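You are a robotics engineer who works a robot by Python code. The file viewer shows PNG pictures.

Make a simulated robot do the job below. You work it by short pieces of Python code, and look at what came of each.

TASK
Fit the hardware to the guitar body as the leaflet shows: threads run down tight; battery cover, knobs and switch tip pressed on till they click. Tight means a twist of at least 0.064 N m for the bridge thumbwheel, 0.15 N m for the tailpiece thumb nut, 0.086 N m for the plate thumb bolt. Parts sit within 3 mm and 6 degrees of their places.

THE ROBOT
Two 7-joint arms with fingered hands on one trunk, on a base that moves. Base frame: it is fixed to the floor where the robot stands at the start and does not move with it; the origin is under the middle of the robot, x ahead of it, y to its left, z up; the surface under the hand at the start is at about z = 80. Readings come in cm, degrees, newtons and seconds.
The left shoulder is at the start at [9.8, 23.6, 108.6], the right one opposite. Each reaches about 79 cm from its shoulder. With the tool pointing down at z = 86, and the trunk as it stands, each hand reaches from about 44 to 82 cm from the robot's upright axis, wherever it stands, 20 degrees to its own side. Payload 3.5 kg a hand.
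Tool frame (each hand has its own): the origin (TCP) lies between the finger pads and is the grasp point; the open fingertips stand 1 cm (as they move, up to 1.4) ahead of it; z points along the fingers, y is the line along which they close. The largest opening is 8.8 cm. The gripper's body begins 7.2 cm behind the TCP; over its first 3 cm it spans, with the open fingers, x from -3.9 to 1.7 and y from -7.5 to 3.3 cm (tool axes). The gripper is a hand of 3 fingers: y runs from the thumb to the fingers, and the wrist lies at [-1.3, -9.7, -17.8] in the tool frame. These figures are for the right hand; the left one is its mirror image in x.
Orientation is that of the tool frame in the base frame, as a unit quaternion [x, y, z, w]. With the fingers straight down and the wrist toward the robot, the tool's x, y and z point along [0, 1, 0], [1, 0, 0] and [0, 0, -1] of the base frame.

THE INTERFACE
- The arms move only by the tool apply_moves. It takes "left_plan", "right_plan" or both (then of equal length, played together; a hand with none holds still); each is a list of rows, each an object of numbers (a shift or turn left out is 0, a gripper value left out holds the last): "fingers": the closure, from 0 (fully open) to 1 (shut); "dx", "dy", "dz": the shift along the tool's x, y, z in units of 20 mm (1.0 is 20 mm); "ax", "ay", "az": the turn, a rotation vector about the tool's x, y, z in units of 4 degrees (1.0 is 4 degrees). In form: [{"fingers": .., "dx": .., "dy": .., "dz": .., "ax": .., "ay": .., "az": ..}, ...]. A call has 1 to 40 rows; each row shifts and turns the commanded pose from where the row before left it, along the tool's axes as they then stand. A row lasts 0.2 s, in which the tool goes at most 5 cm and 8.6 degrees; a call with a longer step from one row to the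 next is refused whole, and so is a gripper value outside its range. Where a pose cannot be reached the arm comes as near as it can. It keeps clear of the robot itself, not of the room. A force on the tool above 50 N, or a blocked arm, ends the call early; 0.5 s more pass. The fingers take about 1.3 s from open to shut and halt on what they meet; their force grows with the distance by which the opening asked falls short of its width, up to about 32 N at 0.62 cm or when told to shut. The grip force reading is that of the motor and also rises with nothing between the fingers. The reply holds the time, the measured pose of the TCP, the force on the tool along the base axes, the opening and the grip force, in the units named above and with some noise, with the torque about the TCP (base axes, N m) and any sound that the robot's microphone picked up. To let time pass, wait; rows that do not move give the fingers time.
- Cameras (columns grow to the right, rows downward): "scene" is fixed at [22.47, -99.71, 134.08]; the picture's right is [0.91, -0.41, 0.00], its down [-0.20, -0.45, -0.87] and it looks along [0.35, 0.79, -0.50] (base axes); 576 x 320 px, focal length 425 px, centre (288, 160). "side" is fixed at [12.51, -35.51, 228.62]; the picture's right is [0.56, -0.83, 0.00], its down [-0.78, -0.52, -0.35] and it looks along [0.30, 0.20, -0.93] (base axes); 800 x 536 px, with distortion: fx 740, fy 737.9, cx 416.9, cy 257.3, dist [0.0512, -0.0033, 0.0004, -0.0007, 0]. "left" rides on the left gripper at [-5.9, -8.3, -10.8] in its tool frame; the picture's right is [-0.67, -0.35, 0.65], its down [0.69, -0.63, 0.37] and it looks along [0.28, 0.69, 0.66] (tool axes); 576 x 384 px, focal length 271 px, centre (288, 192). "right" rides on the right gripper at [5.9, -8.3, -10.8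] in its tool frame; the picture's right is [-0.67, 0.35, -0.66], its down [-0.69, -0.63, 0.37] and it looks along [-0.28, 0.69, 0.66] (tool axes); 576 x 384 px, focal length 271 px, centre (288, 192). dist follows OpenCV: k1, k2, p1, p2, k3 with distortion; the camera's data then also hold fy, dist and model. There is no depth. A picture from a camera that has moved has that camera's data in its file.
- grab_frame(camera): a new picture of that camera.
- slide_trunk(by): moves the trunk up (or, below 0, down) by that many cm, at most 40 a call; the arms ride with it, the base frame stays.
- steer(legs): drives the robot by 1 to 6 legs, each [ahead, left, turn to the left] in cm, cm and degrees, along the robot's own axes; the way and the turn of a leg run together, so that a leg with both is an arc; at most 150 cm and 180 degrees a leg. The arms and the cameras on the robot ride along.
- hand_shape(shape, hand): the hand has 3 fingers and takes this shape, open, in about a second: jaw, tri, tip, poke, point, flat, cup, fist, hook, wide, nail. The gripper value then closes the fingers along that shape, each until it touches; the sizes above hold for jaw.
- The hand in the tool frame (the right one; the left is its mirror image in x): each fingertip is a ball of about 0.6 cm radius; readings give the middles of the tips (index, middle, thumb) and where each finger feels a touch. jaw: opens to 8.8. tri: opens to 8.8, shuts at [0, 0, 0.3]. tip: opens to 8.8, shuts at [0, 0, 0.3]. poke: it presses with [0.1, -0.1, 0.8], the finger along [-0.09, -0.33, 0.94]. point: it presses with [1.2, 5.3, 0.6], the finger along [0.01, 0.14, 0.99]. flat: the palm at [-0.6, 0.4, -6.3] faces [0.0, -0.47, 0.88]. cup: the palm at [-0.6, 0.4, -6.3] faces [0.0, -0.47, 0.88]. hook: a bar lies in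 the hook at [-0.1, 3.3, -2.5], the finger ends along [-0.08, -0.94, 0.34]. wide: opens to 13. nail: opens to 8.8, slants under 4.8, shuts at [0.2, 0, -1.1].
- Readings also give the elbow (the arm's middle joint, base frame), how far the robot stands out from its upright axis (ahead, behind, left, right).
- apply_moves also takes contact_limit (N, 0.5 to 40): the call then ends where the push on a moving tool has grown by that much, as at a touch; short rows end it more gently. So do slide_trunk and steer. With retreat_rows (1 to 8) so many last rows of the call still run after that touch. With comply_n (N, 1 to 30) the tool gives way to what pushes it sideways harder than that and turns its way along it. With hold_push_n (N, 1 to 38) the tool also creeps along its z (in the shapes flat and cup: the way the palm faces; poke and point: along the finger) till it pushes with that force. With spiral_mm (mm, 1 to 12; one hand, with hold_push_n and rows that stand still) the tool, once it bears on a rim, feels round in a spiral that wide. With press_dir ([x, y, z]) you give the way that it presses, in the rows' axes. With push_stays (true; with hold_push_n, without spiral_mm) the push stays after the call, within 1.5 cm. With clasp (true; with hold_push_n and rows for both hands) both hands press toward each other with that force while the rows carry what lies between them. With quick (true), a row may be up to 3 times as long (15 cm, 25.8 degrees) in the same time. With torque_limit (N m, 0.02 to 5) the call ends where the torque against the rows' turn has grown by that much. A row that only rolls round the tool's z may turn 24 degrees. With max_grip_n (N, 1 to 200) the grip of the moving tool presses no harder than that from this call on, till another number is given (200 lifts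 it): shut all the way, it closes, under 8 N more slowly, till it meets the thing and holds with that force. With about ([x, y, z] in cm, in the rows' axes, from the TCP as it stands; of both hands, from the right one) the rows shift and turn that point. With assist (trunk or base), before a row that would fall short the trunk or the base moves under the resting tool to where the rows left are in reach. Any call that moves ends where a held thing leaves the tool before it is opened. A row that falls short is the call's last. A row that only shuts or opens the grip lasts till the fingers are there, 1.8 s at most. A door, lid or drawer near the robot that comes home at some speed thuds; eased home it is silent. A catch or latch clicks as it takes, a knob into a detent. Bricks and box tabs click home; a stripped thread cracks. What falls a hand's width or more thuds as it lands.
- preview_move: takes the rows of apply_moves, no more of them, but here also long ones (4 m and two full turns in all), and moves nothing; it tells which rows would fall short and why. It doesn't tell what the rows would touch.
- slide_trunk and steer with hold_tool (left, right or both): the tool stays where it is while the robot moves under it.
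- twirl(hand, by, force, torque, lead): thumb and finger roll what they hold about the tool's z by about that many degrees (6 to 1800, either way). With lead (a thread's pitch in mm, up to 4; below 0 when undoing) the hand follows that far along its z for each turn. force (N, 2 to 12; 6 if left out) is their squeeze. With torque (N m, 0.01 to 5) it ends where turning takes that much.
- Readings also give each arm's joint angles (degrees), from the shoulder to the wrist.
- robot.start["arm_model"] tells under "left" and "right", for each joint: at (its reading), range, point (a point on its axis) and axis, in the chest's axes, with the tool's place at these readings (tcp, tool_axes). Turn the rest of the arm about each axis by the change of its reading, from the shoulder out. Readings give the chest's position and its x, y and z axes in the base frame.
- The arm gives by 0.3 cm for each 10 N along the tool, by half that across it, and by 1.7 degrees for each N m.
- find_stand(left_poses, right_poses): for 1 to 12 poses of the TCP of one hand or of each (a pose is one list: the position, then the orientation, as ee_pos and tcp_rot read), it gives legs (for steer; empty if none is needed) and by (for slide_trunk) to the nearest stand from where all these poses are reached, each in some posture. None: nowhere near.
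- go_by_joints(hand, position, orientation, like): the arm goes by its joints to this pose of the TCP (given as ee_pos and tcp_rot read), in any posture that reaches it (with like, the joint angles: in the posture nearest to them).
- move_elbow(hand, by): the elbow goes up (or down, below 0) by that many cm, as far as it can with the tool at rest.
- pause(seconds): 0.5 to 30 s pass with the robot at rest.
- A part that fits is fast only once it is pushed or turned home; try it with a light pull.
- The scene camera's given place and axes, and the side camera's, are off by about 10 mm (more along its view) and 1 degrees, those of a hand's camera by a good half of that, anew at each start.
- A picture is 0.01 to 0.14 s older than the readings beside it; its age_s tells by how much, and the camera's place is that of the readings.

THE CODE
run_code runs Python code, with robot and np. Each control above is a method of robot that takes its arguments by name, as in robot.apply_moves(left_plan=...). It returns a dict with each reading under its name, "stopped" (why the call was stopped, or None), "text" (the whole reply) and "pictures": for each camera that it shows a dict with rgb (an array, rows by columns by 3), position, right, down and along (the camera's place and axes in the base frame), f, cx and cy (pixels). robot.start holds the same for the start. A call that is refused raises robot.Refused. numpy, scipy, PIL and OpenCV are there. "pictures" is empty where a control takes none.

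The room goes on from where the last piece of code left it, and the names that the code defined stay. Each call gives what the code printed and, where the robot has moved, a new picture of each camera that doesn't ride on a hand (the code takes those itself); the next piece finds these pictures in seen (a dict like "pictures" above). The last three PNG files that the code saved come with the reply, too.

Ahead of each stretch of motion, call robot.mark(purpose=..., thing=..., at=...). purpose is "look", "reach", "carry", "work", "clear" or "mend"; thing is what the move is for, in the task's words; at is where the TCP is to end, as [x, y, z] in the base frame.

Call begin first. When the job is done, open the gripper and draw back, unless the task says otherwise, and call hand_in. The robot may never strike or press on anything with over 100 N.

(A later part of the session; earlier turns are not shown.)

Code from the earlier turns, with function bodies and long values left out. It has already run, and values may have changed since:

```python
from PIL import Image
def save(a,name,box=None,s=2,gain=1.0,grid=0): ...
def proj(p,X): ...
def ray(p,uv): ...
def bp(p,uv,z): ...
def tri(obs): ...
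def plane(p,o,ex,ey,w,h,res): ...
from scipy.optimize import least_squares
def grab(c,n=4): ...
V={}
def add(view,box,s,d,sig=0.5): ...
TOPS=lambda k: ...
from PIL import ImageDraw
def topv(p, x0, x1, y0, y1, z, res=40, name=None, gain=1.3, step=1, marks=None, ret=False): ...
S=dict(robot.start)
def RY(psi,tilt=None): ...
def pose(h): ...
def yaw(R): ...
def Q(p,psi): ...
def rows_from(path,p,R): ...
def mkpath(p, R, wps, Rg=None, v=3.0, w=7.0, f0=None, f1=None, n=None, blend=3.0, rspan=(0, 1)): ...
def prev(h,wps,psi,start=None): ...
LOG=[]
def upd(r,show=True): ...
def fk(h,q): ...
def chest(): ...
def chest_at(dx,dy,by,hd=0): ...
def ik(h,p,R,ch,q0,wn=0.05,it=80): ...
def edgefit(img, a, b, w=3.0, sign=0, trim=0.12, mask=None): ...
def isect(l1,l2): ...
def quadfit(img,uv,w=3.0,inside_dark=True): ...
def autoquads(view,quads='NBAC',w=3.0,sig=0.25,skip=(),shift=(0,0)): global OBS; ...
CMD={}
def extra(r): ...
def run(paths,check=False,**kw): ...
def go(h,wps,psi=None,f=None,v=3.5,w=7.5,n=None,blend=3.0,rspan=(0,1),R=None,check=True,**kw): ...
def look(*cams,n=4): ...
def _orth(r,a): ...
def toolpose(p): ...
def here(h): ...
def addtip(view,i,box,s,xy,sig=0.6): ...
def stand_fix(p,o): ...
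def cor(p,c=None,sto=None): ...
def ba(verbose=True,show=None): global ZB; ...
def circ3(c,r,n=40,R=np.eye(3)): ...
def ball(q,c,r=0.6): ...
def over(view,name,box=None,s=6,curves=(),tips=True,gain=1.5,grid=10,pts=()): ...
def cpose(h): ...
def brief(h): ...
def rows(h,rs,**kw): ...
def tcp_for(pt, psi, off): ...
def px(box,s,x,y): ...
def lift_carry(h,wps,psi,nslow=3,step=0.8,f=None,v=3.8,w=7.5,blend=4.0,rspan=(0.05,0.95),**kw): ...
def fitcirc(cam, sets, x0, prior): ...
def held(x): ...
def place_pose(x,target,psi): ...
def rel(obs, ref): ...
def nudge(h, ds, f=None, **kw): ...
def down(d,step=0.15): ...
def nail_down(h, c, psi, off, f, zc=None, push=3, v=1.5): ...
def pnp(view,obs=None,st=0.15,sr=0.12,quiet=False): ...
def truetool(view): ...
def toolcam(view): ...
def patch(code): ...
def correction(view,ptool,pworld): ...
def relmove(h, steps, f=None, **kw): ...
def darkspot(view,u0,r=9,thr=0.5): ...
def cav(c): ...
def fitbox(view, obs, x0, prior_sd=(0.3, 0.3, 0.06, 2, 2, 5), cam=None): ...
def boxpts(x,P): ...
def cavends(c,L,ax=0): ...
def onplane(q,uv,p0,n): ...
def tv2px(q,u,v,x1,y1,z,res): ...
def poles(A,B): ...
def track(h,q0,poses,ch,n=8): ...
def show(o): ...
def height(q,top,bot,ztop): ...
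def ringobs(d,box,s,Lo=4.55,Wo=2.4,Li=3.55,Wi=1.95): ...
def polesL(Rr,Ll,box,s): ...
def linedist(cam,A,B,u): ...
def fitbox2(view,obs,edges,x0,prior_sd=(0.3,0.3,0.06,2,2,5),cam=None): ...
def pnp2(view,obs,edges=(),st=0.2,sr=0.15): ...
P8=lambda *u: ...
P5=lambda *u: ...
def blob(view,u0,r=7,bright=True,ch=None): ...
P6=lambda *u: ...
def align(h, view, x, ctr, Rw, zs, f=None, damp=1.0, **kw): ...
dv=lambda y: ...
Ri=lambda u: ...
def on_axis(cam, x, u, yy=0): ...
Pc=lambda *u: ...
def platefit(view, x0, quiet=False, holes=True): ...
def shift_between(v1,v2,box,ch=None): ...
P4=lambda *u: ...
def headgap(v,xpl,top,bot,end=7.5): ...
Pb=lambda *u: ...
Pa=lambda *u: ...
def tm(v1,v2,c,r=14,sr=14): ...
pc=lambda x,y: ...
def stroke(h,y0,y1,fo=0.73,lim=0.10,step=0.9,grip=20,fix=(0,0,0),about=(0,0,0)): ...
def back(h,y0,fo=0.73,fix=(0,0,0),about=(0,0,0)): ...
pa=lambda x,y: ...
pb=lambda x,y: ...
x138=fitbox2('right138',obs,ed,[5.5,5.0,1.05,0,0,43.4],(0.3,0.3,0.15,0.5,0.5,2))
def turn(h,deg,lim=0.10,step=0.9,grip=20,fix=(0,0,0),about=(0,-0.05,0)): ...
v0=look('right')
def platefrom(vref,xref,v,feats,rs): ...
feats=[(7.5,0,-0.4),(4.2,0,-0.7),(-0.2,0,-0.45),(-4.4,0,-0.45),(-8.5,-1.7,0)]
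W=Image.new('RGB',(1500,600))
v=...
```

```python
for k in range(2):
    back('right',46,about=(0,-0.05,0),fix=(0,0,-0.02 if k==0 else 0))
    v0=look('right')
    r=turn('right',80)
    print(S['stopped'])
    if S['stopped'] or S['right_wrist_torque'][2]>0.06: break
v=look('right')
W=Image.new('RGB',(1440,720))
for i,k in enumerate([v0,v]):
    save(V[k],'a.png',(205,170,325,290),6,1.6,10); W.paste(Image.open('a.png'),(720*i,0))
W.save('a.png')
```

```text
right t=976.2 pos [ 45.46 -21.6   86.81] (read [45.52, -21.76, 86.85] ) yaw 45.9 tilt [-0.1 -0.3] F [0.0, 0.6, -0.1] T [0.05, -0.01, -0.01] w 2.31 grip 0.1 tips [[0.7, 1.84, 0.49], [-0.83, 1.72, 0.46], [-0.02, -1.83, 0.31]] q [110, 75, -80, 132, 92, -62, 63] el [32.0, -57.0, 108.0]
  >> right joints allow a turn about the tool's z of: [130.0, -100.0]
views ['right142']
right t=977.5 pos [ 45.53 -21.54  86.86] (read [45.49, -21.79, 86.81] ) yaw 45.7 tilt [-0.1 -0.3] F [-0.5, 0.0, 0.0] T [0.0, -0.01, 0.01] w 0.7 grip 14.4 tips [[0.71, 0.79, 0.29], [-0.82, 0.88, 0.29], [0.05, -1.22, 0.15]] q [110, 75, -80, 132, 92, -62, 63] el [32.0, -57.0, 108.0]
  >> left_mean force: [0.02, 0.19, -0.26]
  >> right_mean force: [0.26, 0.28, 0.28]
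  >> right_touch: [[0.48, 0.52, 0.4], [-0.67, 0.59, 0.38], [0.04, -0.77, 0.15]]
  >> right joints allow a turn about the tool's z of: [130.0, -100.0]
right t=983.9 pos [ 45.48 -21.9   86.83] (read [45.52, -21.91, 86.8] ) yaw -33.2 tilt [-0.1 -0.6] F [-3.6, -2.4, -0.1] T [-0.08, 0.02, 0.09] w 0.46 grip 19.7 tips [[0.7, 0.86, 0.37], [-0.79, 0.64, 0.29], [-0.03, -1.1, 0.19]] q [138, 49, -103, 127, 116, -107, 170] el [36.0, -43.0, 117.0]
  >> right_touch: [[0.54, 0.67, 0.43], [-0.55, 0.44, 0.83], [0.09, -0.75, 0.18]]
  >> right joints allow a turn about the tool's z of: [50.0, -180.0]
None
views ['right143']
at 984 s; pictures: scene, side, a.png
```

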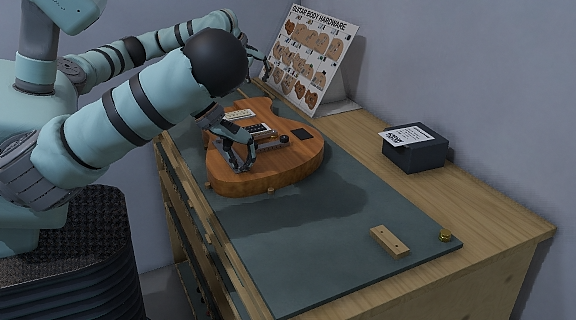

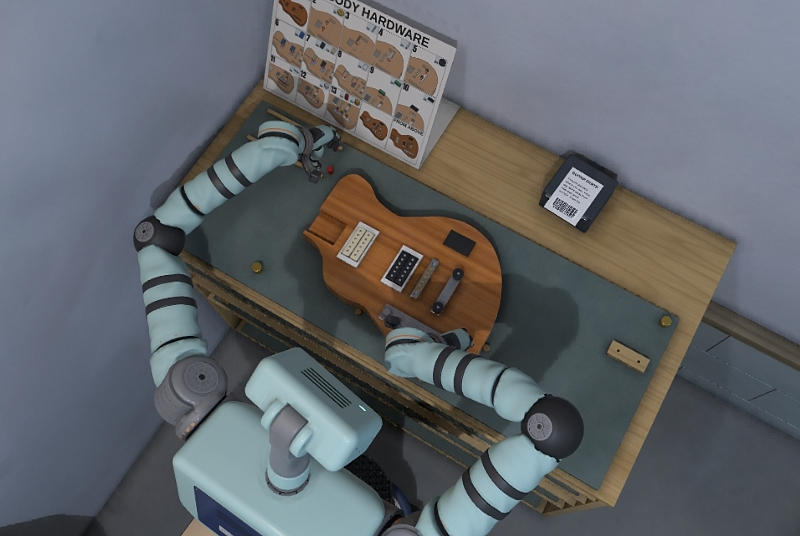

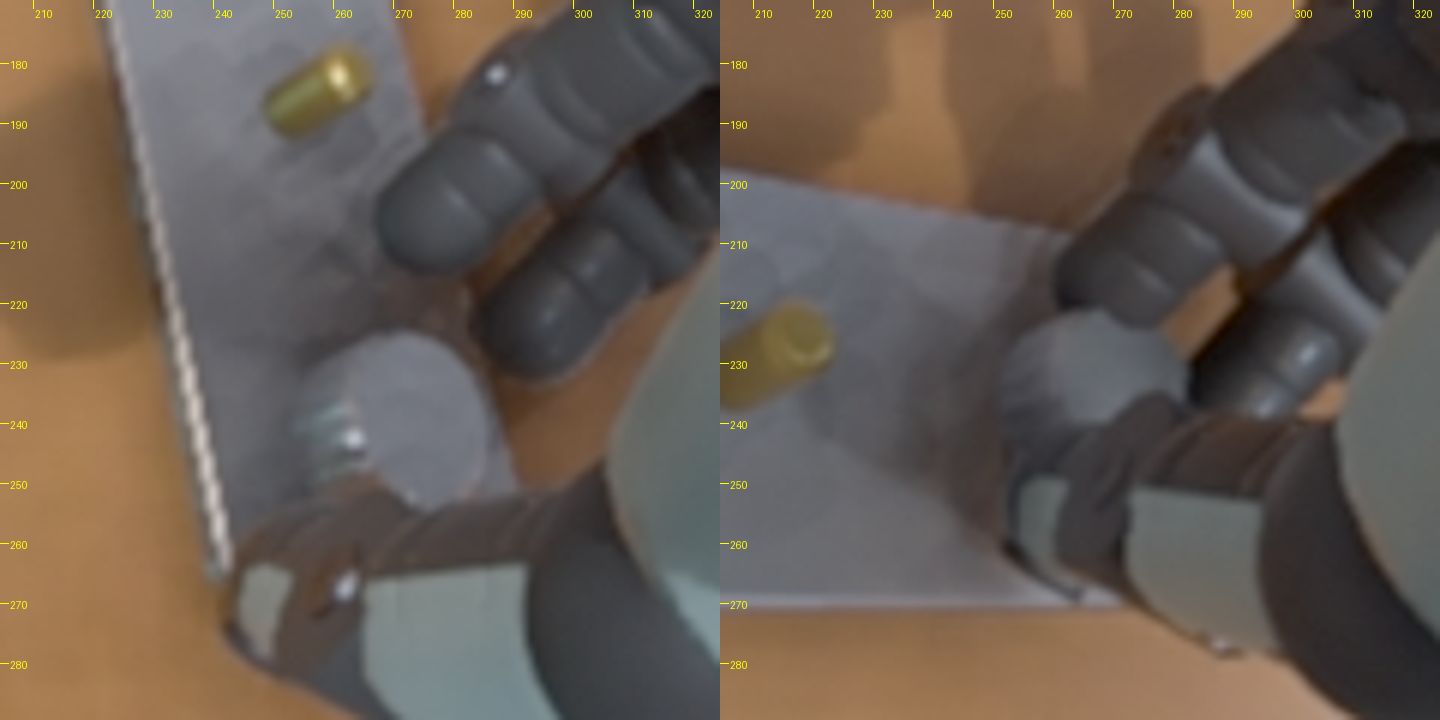

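```python
back('right',20,about=(0,-0.05,0))
v0=look('right',n=6)
save(V[v0],'a.png',(205,160,325,280),8,1.6,10); save(V[v0],'b.png',(80,0,280,180),5,1.6,10)
```

```text
right t=988.2 pos [ 45.71 -21.79  86.94] (read [45.7, -21.71, 86.8] ) yaw 19.7 tilt [ 0.3 -0.7] F [-0.2, 0.9, 0.7] T [0.01, -0.01, 0.02] w 2.5 grip 0.1 tips [[0.66, 1.78, 0.33], [-0.82, 1.74, 0.27], [-0.06, -1.97, 0.25]] q [117, 69, -85, 136, 88, -82, 106] el [34.0, -54.0, 110.0]
  >> right joints allow a turn about the tool's z of: [100.0, -120.0]
views ['right144']
at 988 s; pictures: scene, side, a.png, b.png
```

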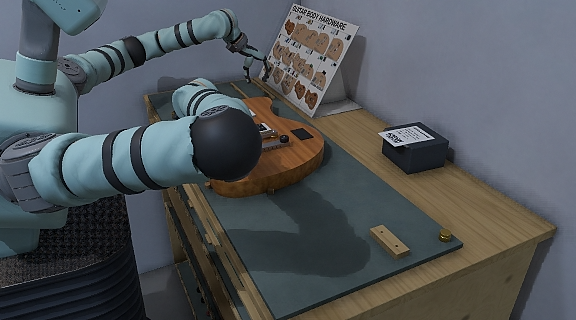

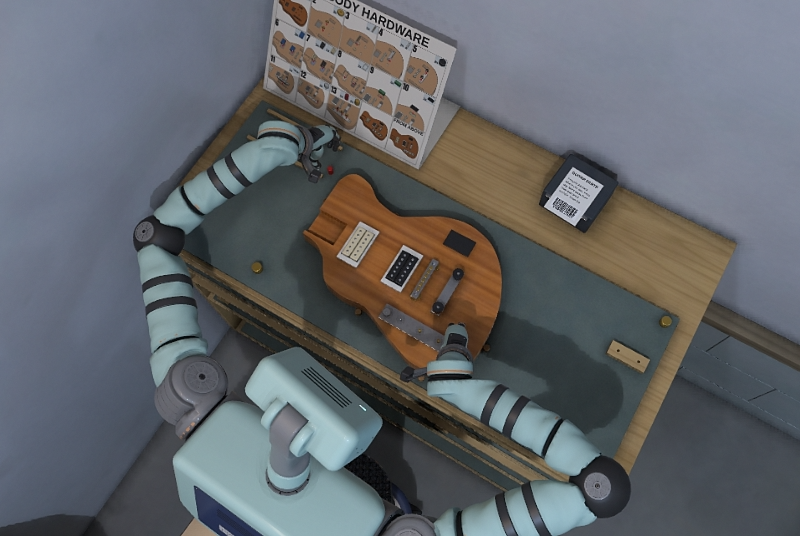

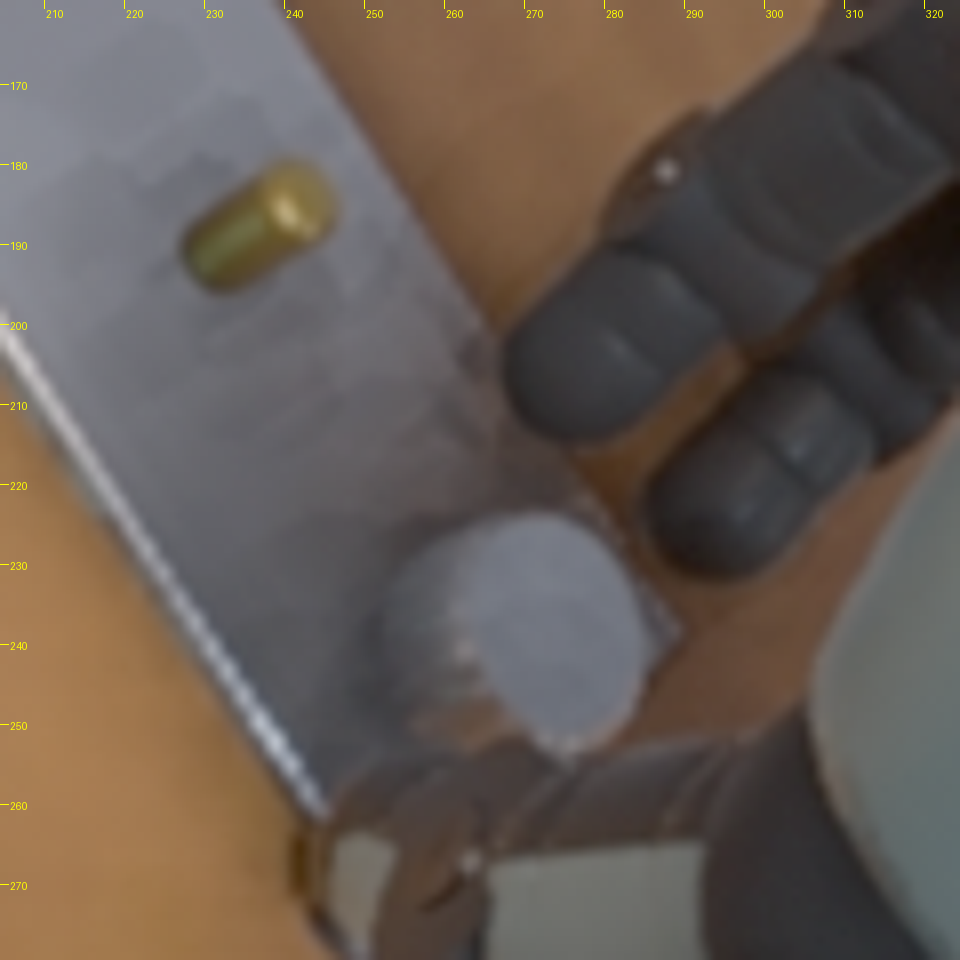

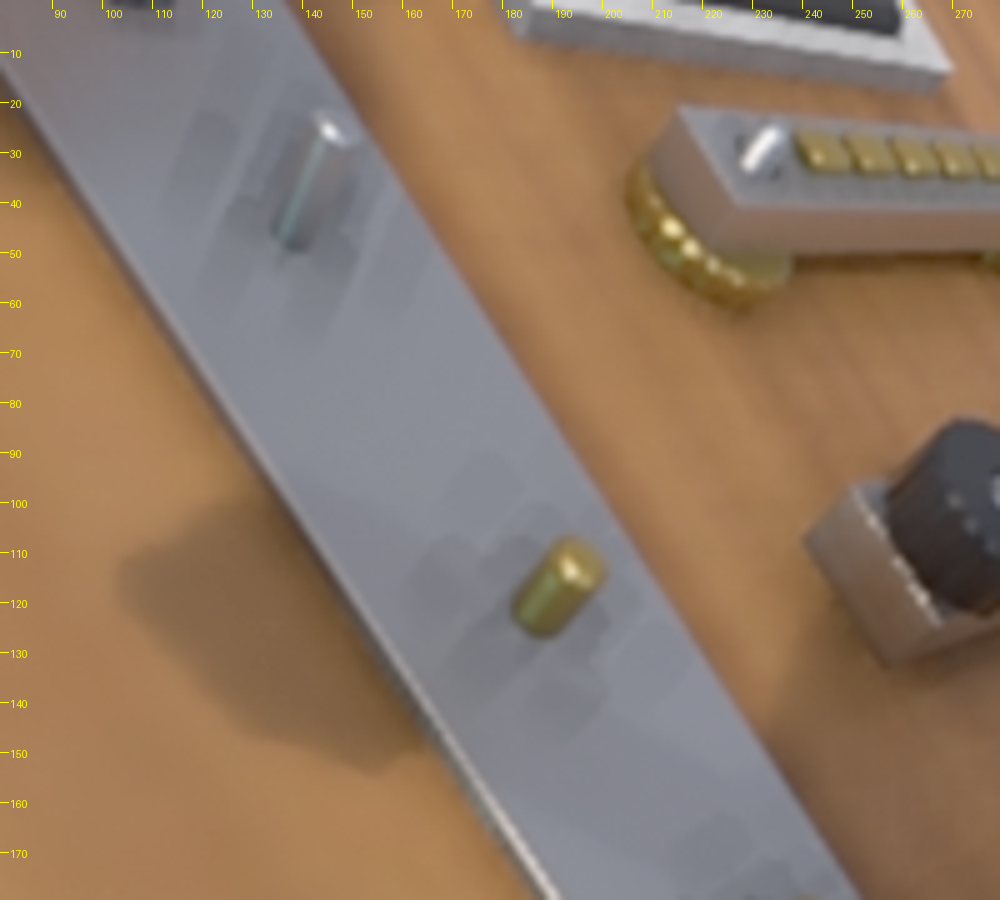

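```python
A=(205,160,325,280);B=(80,0,280,180)
pa=lambda x,y:px(A,8,x,y); pb=lambda x,y:px(B,5,x,y)
obs=[((-8.5,1.7,0),pa(683,630)),((4.2,0,0),pb(295,235)),((-0.2,0,0),pb(541,610)),((-4.4,0,0),pa(222,250)),((-0.2,0,-0.9),pb(577,565)),((-4.4,0,-0.9),pa(298,202))]
ed=[((-8,1.7,0),(8,1.7,0),u) for u in [pb(330,65),pb(560,420),pb(800,800),pa(400,195),pa(600,505)]]+[((-8,-1.7,0),(8,-1.7,0),u) for u in [pb(60,150),pb(300,510),pb(520,845),pa(150,550),pa(300,780)]]
x144=fitbox2('right144',obs,ed,[7.3,2.1,1.05,0,0,16.7],(0.3,0.3,0.15,0.5,0.5,2))
top=[pa(467,650),pa(460,590),pa(485,528),pa(535,512),pa(590,535),pa(630,585),pa(646,650),pa(632,715),pa(568,752),pa(500,700)]
xb,hole=headgap('right144',x144,top,[pa(385,620),pa(405,560),pa(410,710)],end=-7.5)
```

```text
fit [ 7.28  2.19  1.   -0.09  0.65 16.75] sd [0.01 0.02 0.03 0.34 0.24 0.21] res [ 0.2  0.2 -0.2  0.  -0.4  0.6 -0.3  0.2  0.1 -0.  -0.4 -0.3  0.1 -0.4  0.   0.5  0.3  0.5  0.   0.2 -0.1  0.1]
[-0.01  0.01  0.3   0.72  0.4 ] [0.02 0.02 0.03 0.46 0.46] rms 1.62
right144 hole [0.1  0.02 1.09] head top over plate 0.79
at 988 s; pictures: none, as the robot has not moved
```

```python
r=turn('right',52,lim=0.115,step=0.5,grip=22,fix=(0.0,0.04,0.07))
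print(S['stopped'])
T=[S['right_wrist_torque'][2]]
v=look('right'); save(V[v],'a.png',(205,160,325,280),8,1.6,10)
```

```text
right t=989.6 pos [ 45.61 -21.76  86.71] (read [45.56, -21.76, 86.63] ) yaw 19.8 tilt [ 0.  -0.3] F [1.8, -0.4, 1.8] T [0.02, -0.05, -0.02] w 0.93 grip 20.1 tips [[0.67, 0.73, 0.32], [-0.67, 0.8, 0.31], [-0.04, -1.35, 0.26]] q [117, 69, -85, 136, 88, -82, 106] el [34.0, -54.0, 110.0]
  >> left_mean force: [0.13, -0.42, -0.2]
  >> right_mean force: [1.38, 0.42, 1.8]
  >> right_touch: [[0.4, 0.64, 0.32], [-0.34, 0.56, 0.57], [0.06, -0.94, 0.08]]
  >> right joints allow a turn about the tool's z of: [100.0, -120.0]
right t=995.8 pos [ 45.49 -21.84  86.86] (read [45.61, -21.74, 86.76] ) yaw -16.7 tilt [-0.  -0.6] F [1.4, -1.6, 1.3] T [-0.02, -0.05, 0.13] w 0.5 grip 22.4 tips [[0.92, 0.74, 0.27], [-0.78, 0.64, 0.34], [-0.23, -1.1, 0.2]] q [131, 56, -98, 132, 105, -104, 155] el [36.0, -47.0, 115.0]
  >> right_touch: [[0.67, 0.49, 0.25], [-0.49, 0.46, 0.79], [-0.21, -0.8, 0.25]]
  >> right joints allow a turn about the tool's z of: [70.0, -160.0]
  >> stopped in row 19 (right hand): the torque grew by the amount asked; the commanded pose is now the measured one
stopped in row 19 (right hand): the torque grew by the amount asked; the commanded pose is now the measured one
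views ['right145']
at 996 s; pictures: scene, side, a.png
```

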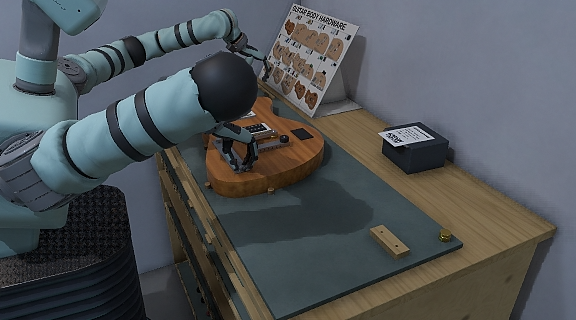

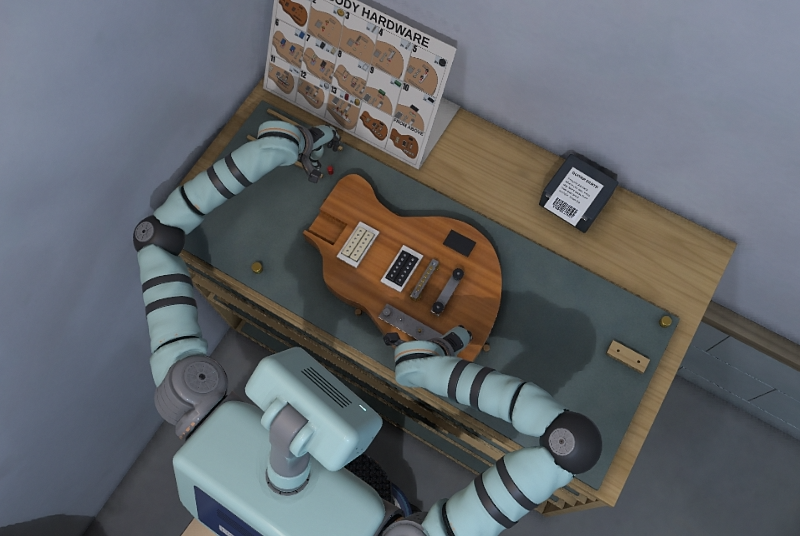

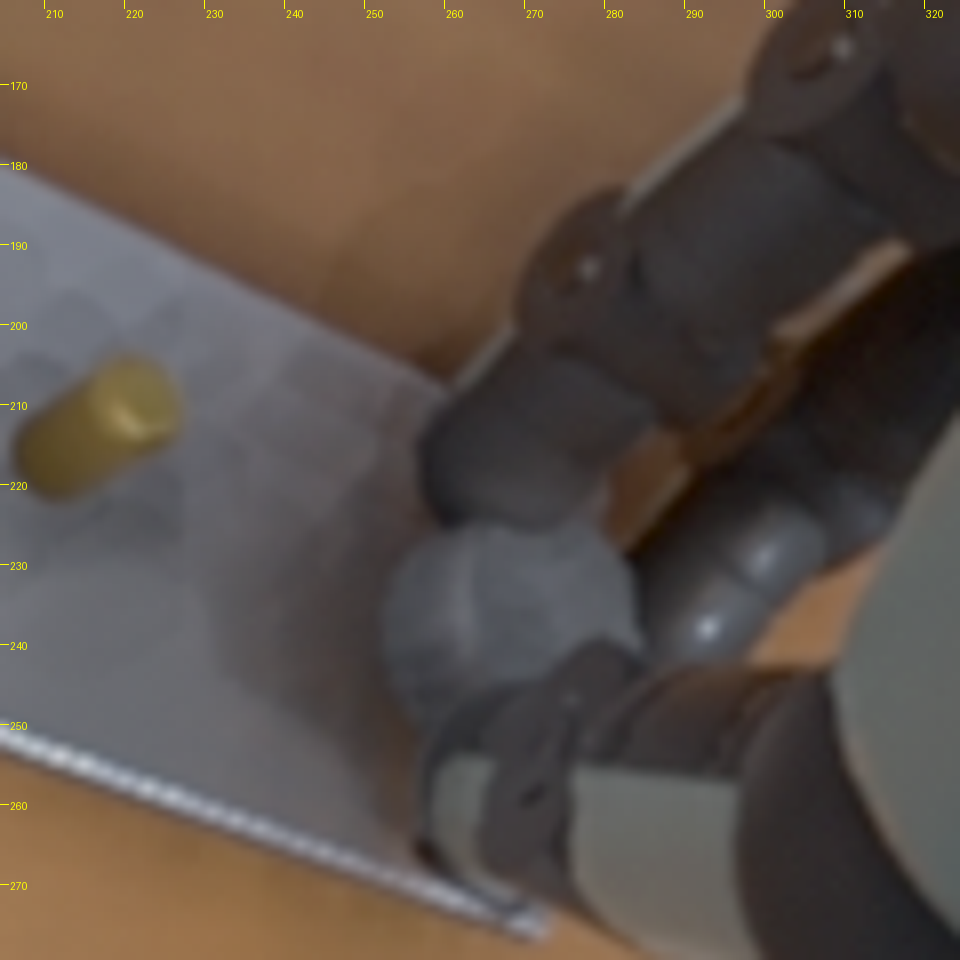

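```python
r=rows('right',[dict(az=0.35,dz=-0.02),dict(az=0.35,dz=-0.02),dict(az=0.35),dict(az=0.3),{},{}],torque_limit=0.05,about=[0.05,-0.05,0])
print(S['stopped'])
```

```text
right t=997.5 pos [ 45.3  -22.07  86.88] (read [45.35, -21.95, 86.8] ) yaw -21.8 tilt [ 0.1 -0.7] F [-3.8, -8.6, 1.6] T [0.0, -0.2, 0.09] w 0.46 grip 21.9 tips [[0.66, 1.11, 0.39], [-0.84, -0.37, -0.31], [0.14, -0.98, 0.03]] q [134, 54, -100, 131, 108, -105, 160] el [36.0, -46.0, 116.0]
  >> left_mean force: [-0.33, -0.19, 0.55]
  >> right_mean force: [-6.5, -5.07, 0.14]
  >> right_touch: [[0.65, 1.04, 0.54], [-0.4, -0.21, 0.2], [0.08, -0.6, 0.13]]
  >> right joints allow a turn about the tool's z of: [60.0, -160.0]
  >> stopped in row 6 (right hand): the torque grew by the amount asked; the commanded pose is now the measured one
stopped in row 6 (right hand): the torque grew by the amount asked; the commanded pose is now the measured one
at 998 s; pictures: scene, side
```

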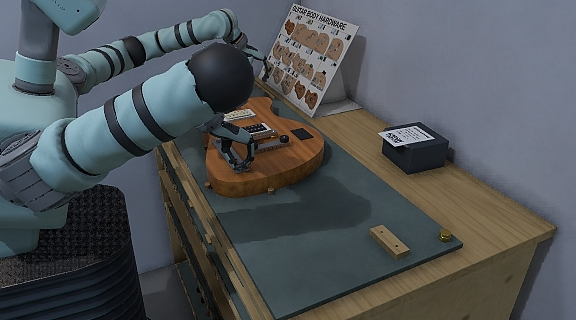

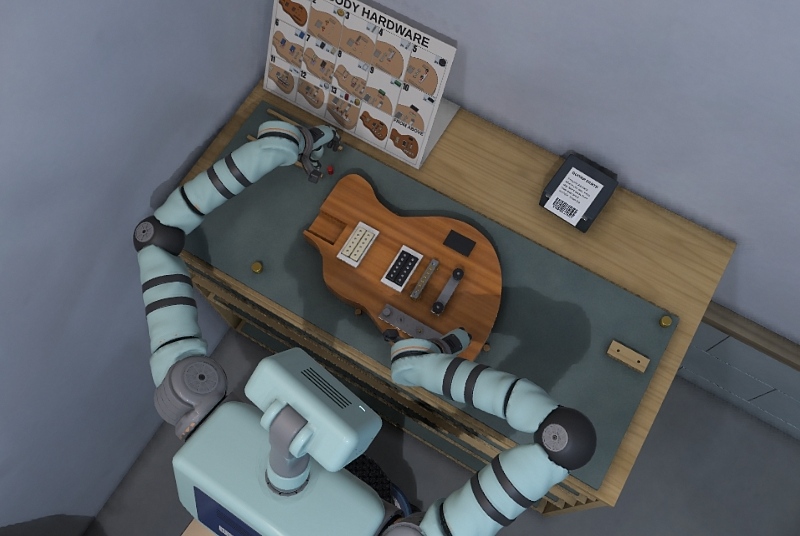

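```python
robot.mark(purpose='clear',thing='plate thumb bolt',at=[45.3,-22.0,88.5])
rows('right',[dict(dx=-0.08,fingers=0.73),{},{},dict(dz=-0.25),dict(dz=-0.5)],max_grip_n=22)
p,R=here('right')
for y0 in(46,55,65,75):
    print(y0,prev('right',[(45.2,-20,89.5),(44.6,-8,89.5),(44.6,-6.63,86.8),(44.6,-6.63,86.8)],[0,y0,y0,y0-80])['text'][:300])
```

```text
right t=999.0 pos [ 45.37 -21.86  88.25] (read [45.29, -21.99, 88.24] ) yaw -21.9 tilt [ 0.  -0.7] F [0.6, 0.1, 0.9] T [-0.02, 0.04, -0.01] w 2.65 grip 0.0 tips [[0.72, 1.88, 0.47], [-0.74, 1.95, 0.32], [0.02, -1.87, 0.15]] q [136, 55, -99, 131, 111, -105, 159] el [35.0, -46.0, 117.0]
  >> right joints allow a turn about the tool's z of: [60.0, -160.0]
46 every row is in reach
right fingertips at the last pose, as now bent (base frame): [[46.6, -7.0, 86.4], [45.8, -8.2, 86.5], [43.1, -5.5, 86.6]]
55 every row is in reach
right fingertips at the last pose, as now bent (base frame): [[46.7, -6.7, 86.4], [46.1, -8.0, 86.5], [42.9, -5.8, 86.6]]
65 every row is in reach
right fingertips at the last pose, as now bent (base frame): [[46.7, -6.4, 86.4], [46.3, -7.7, 86.5], [42.8, -6.1, 86.6]]
75 every row is in reach
right fingertips at the last pose, as now bent (base frame): [[46.6, -6.0, 86.4], [46.5, -7.4, 86.5], [42.8, -6.4, 86.6]]
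at 999 s; pictures: scene, side
```

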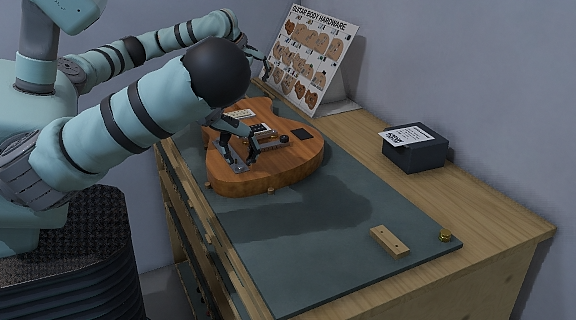

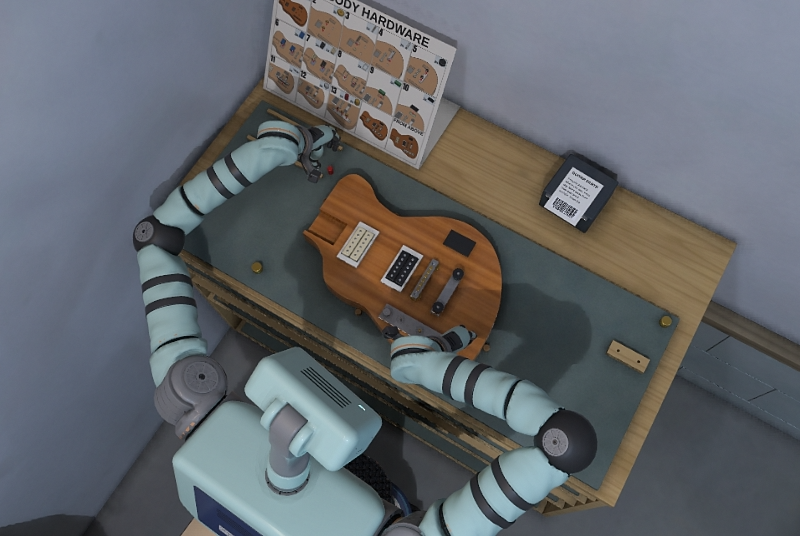

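```python
print(prev('right',[(45.2,-20,89.5),(44.6,-8,89.5),(44.6,-6.63,86.8),(44.6,-6.63,86.8)],[0,60,60,-32])['text'][:300])
robot.mark(purpose='reach',thing='plate thumb bolt',at=[44.62,-6.63,86.78])
CMD.pop('right',None)
go('right',[(45.3,-20.5,89.6),(44.65,-7.6,89.6),(44.62,-6.63,87.75)],psi=60,v=2.5,blend=1.5,rspan=(0.02,0.9))
v=look('right',n=6); save(V[v],'a.png',None,2,1.4,50); save(V[v],'b.png',(205,190,325,310),8,1.8,10)
```

```text
every row is in reach
right fingertips at the last pose, as now bent (base frame): [[46.6, -7.0, 86.4], [45.9, -8.2, 86.5], [43.0, -5.6, 86.6]]
right t=1002.6 pos [44.54 -6.58 87.71] (read [44.56, -6.53, 87.73] ) yaw 60.0 tilt [-0.  0.] F [-1.6, 0.2, 0.0] T [0.0, 0.0, 0.01] w 2.57 grip 0.0 tips [[0.83, 1.82, 0.38], [-0.73, 1.88, 0.39], [0.02, -1.87, 0.15]] q [111, 46, -73, 117, 94, -70, 61] el [40.0, -45.0, 106.0]
  >> right joints allow a turn about the tool's z of: [110.0, -100.0]
views ['right146']
at 1003 s; pictures: scene, side, a.png, b.png
```

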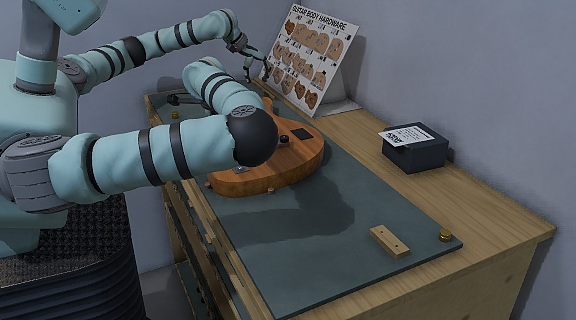

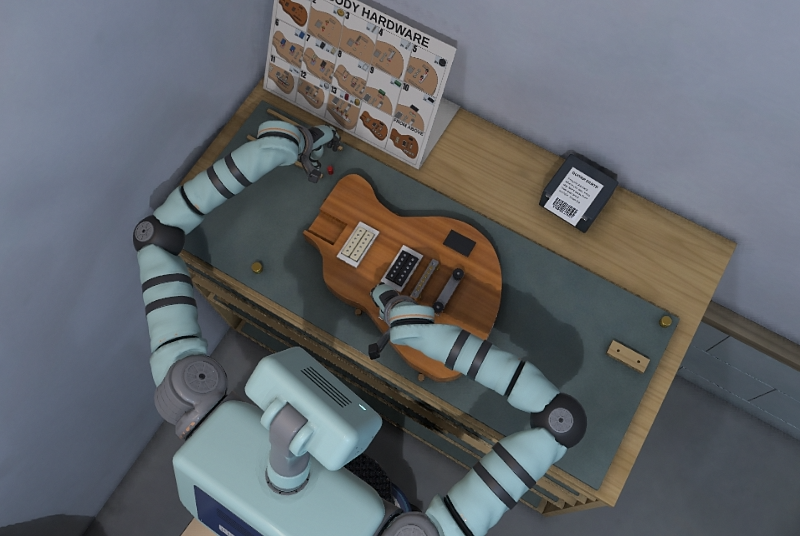

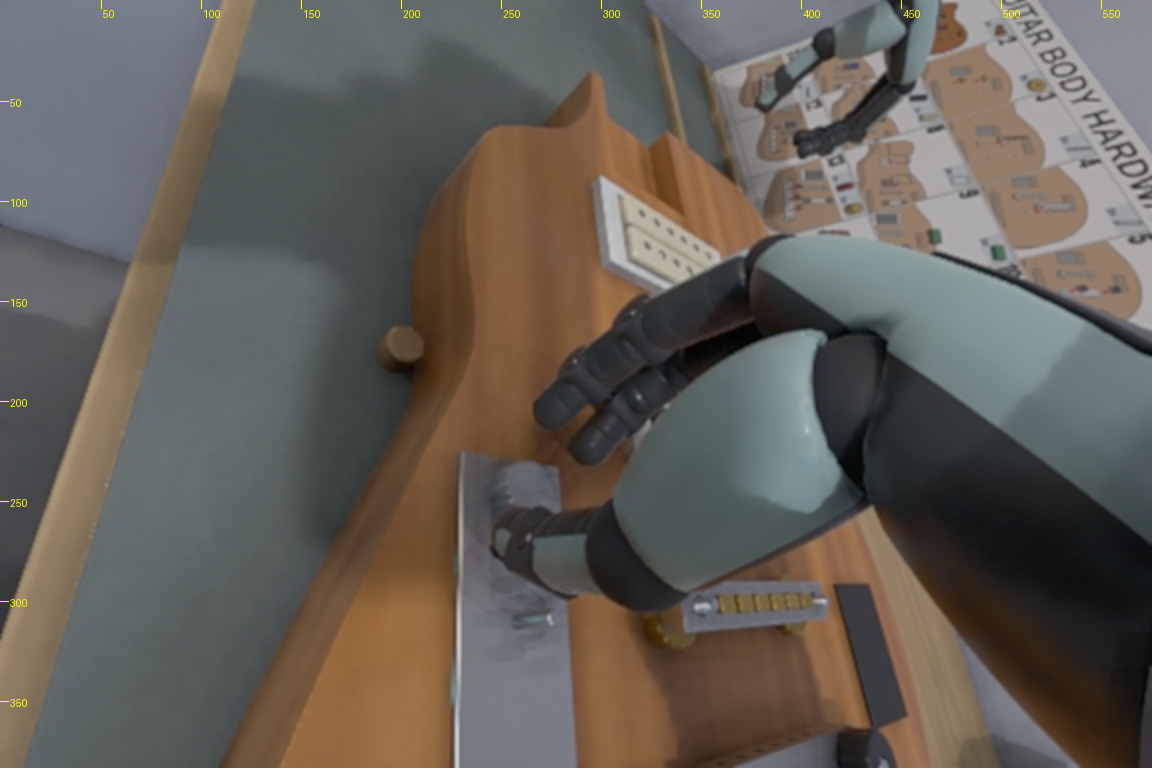

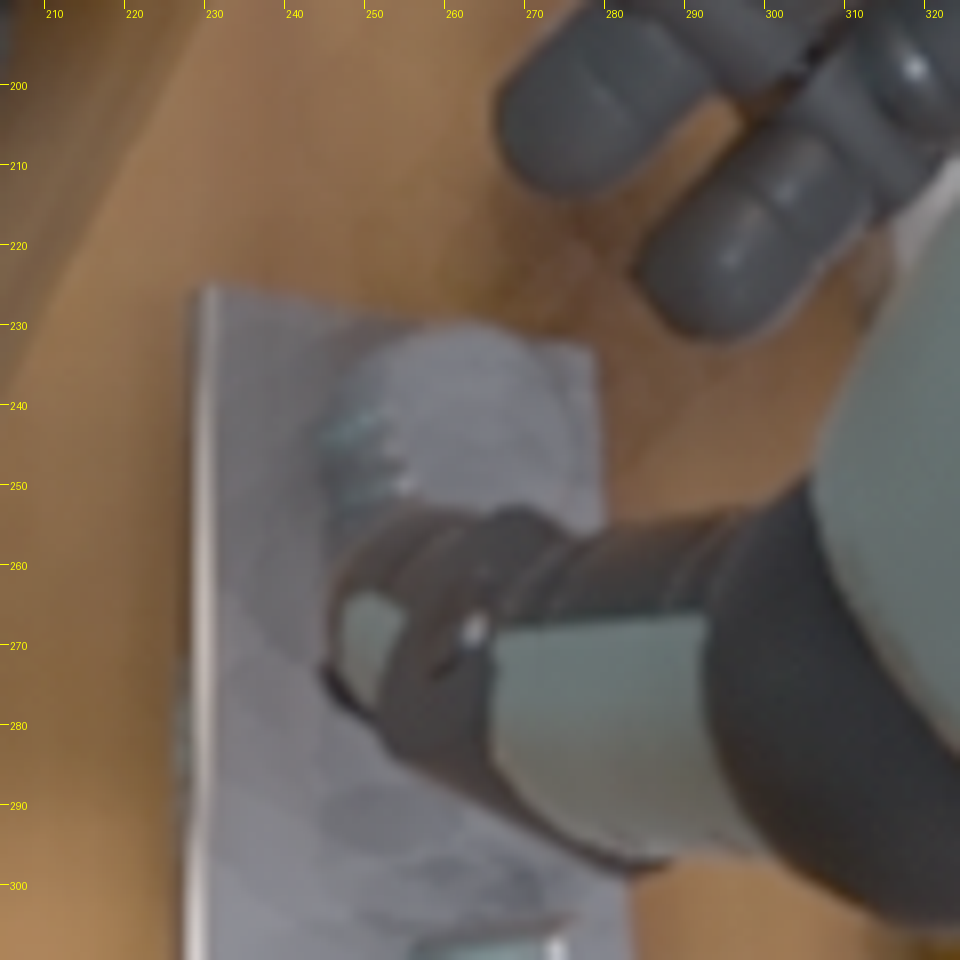

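```python
A=(205,190,325,310)
pa=lambda x,y:px(A,8,x,y); pf=lambda x,y:px((0,0),2,x,y)
obs=[((8.5,-1.7,0),pa(210,285)),((8.5,1.7,0),pa(594,346)),((4.2,0,0),pf(517,622))]
ed=[((-8,1.7,0),(8,1.7,0),u) for u in [pa(604,500),pa(634,930),pf(577,760)]]+[((-8,-1.7,0),(8,-1.7,0),u) for u in [pa(205,560),pa(197,930),pf(457,760)]]
x146=fitbox2('right146',obs,ed,[-4.1,-6.3,1.95,0,0,56.9],(0.3,0.3,0.1,0.5,0.5,2))
top=[pa(405,483),pa(385,420),pa(400,360),pa(460,324),pa(515,340),pa(560,400),pa(577,470)]
xb,hole=headgap('right146',x146,top,[pa(315,440),pa(325,500)],end=7.5)
```

```text
fit [-4.27 -6.22  2.03  0.11  0.16 56.64] sd [0.04 0.04 0.06 0.39 0.41 0.32] res [-0.3 -0.5  0.2  0.6  0.5 -0.1  0.1 -0.2  0.2 -0.3 -0.  -0.1]
[-0.18  0.02  1.3   0.28  0.03] [0.02 0.03 0.04 0.47 0.47] rms 0.82
right146 hole [-0.14  0.05  2.02] head top over plate 0.73
at 1003 s; pictures: none, as the robot has not moved
```

```python
rows('right',[dict(dx=-0.04,dy=0.02,dz=0.12),dict(dx=-0.025,dy=0.01,dz=0.18),dict(dz=0.13),dict(dz=0.06)],contact_limit=4)
v0=look('right')
robot.mark(purpose='work',thing='plate thumb bolt',at=[44.62,-6.63,86.76])
r=turn('right',86,lim=0.105,step=0.9,grip=20)
print(S['stopped'])
v=look('right')
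def two(a,b,box=(205,170,325,290)):
    W=Image.new('RGB',(1440,720))
    for i,k in enumerate([a,b]):
        save(V[k],'a.png',box,720/(box[2]-box[0]),1.6,10); W.paste(Image.open('a.png'),(720*i,0))
    W.save('a.png')
two(v0,v)
```

```text
right t=1003.8 pos [44.89 -6.75 86.86] (read [44.82, -6.72, 86.75] ) yaw 59.9 tilt [ 0.1 -0. ] F [0.1, -0.1, 0.5] T [0.02, 0.0, -0.01] w 2.57 grip 0.0 tips [[0.83, 1.82, 0.38], [-0.73, 1.88, 0.39], [0.02, -1.87, 0.15]] q [109, 46, -73, 116, 93, -70, 61] el [40.0, -45.0, 105.0]
  >> right joints allow a turn about the tool's z of: [120.0, -100.0]
views ['right147']
right t=1005.5 pos [44.88 -6.79 86.86] (read [44.79, -6.76, 86.74] ) yaw 59.9 tilt [0.1 0. ] F [-1.0, -1.5, -0.2] T [0.02, -0.02, 0.02] w 0.53 grip 20.0 tips [[0.86, 0.86, 0.38], [-0.79, 0.72, 0.25], [-0.04, -1.03, 0.23]] q [109, 46, -73, 117, 92, -70, 61] el [40.0, -45.0, 105.0]
  >> left_mean force: [0.16, 0.0, 0.02]
  >> right_mean force: [-0.35, -0.53, 0.32]
  >> right_touch: [[0.53, 0.58, 0.43], [-0.49, 0.51, 0.58], [0.03, -0.74, 0.2]]
  >> right joints allow a turn about the tool's z of: [120.0, -100.0]
right t=1012.0 pos [44.8  -6.86 86.86] (read [44.72, -6.82, 86.7] ) yaw -26.2 tilt [-0.1 -0.2] F [-3.6, -2.8, -0.2] T [-0.08, -0.01, 0.08] w 0.46 grip 20.1 tips [[0.96, 0.58, 0.33], [-0.79, 0.72, 0.25], [0.38, -1.11, 0.17]] q [141, 24, -99, 105, 122, -105, 167] el [36.0, -30.0, 117.0]
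  >> right_touch: [[0.8, 0.3, 0.29], [-0.52, 0.43, 0.53], [0.26, -0.72, 0.16]]
  >> right joints allow a turn about the tool's z of: [30.0, -190.0]
None
views ['right148']
at 1012 s; pictures: scene, side, a.png
```

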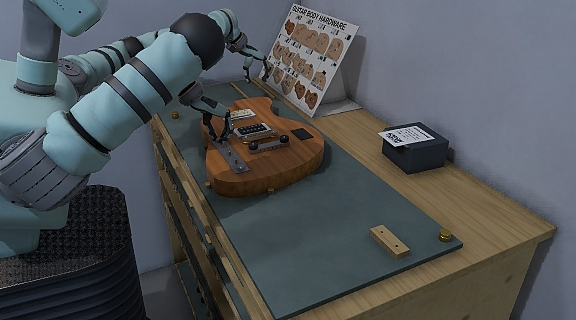

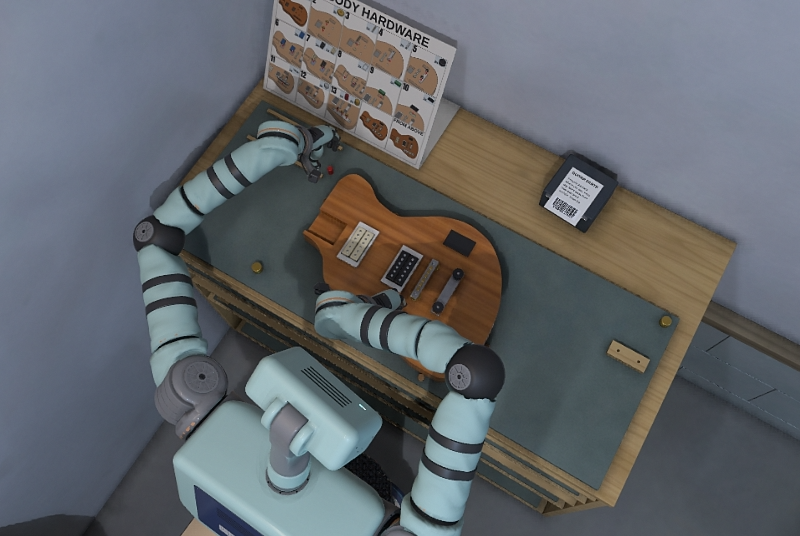

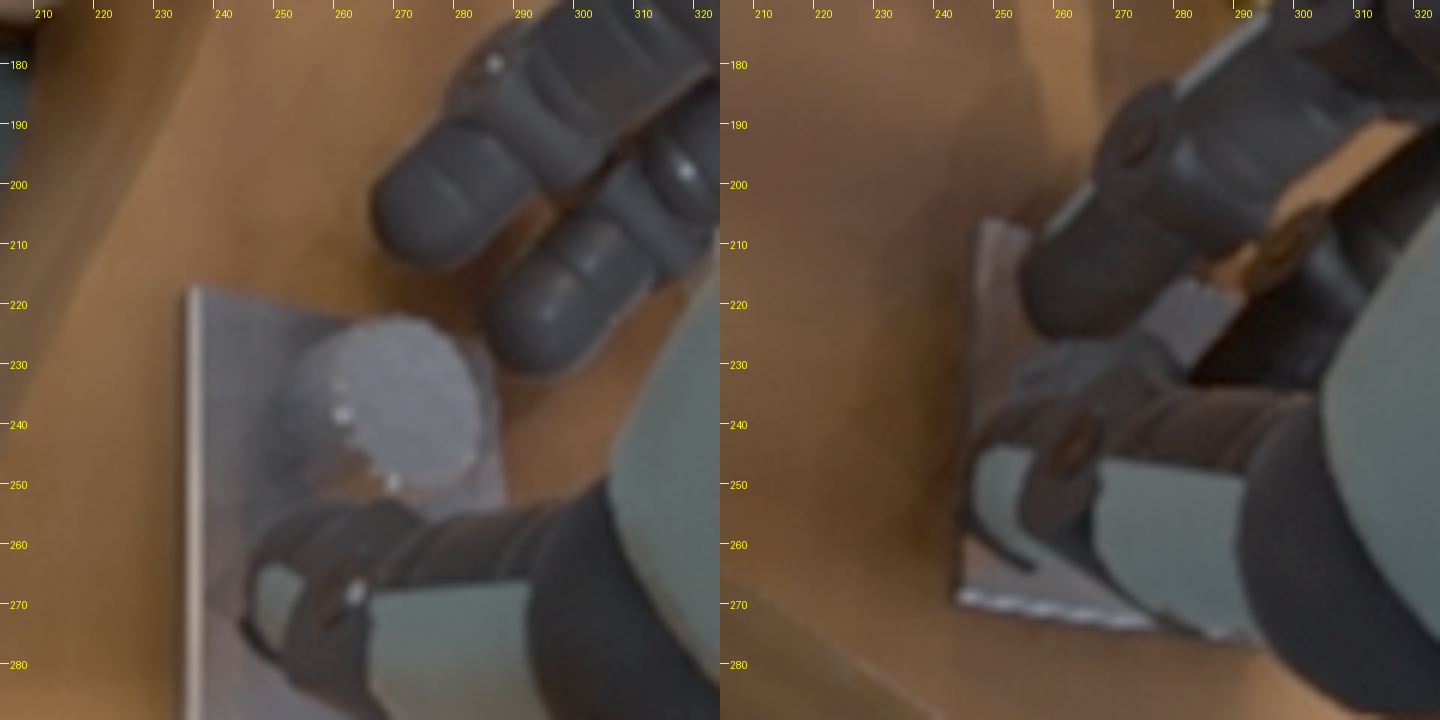

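```python
back('right',45,about=(0,-0.05,0),fix=(0.03,0.03,0))
v0=look('right',n=6); save(V[v0],'a.png',(205,190,325,310),8,1.8,10); save(V[v0],'b.png',None,2,1.4,50)
```

```text
right t=1016.9 pos [44.59 -6.7  86.84] (read [44.66, -6.58, 86.66] ) yaw 44.9 tilt [0.  0.1] F [-0.4, -0.4, 0.0] T [-0.01, 0.01, -0.02] w 2.62 grip 0.1 tips [[0.75, 1.75, 0.28], [-0.73, 1.8, 0.18], [0.01, -1.94, 0.18]] q [114, 44, -76, 120, 89, -78, 86] el [40.0, -43.0, 107.0]
  >> right joints allow a turn about the tool's z of: [100.0, -110.0]
views ['right149']
at 1017 s; pictures: scene, side, a.png, b.png
```

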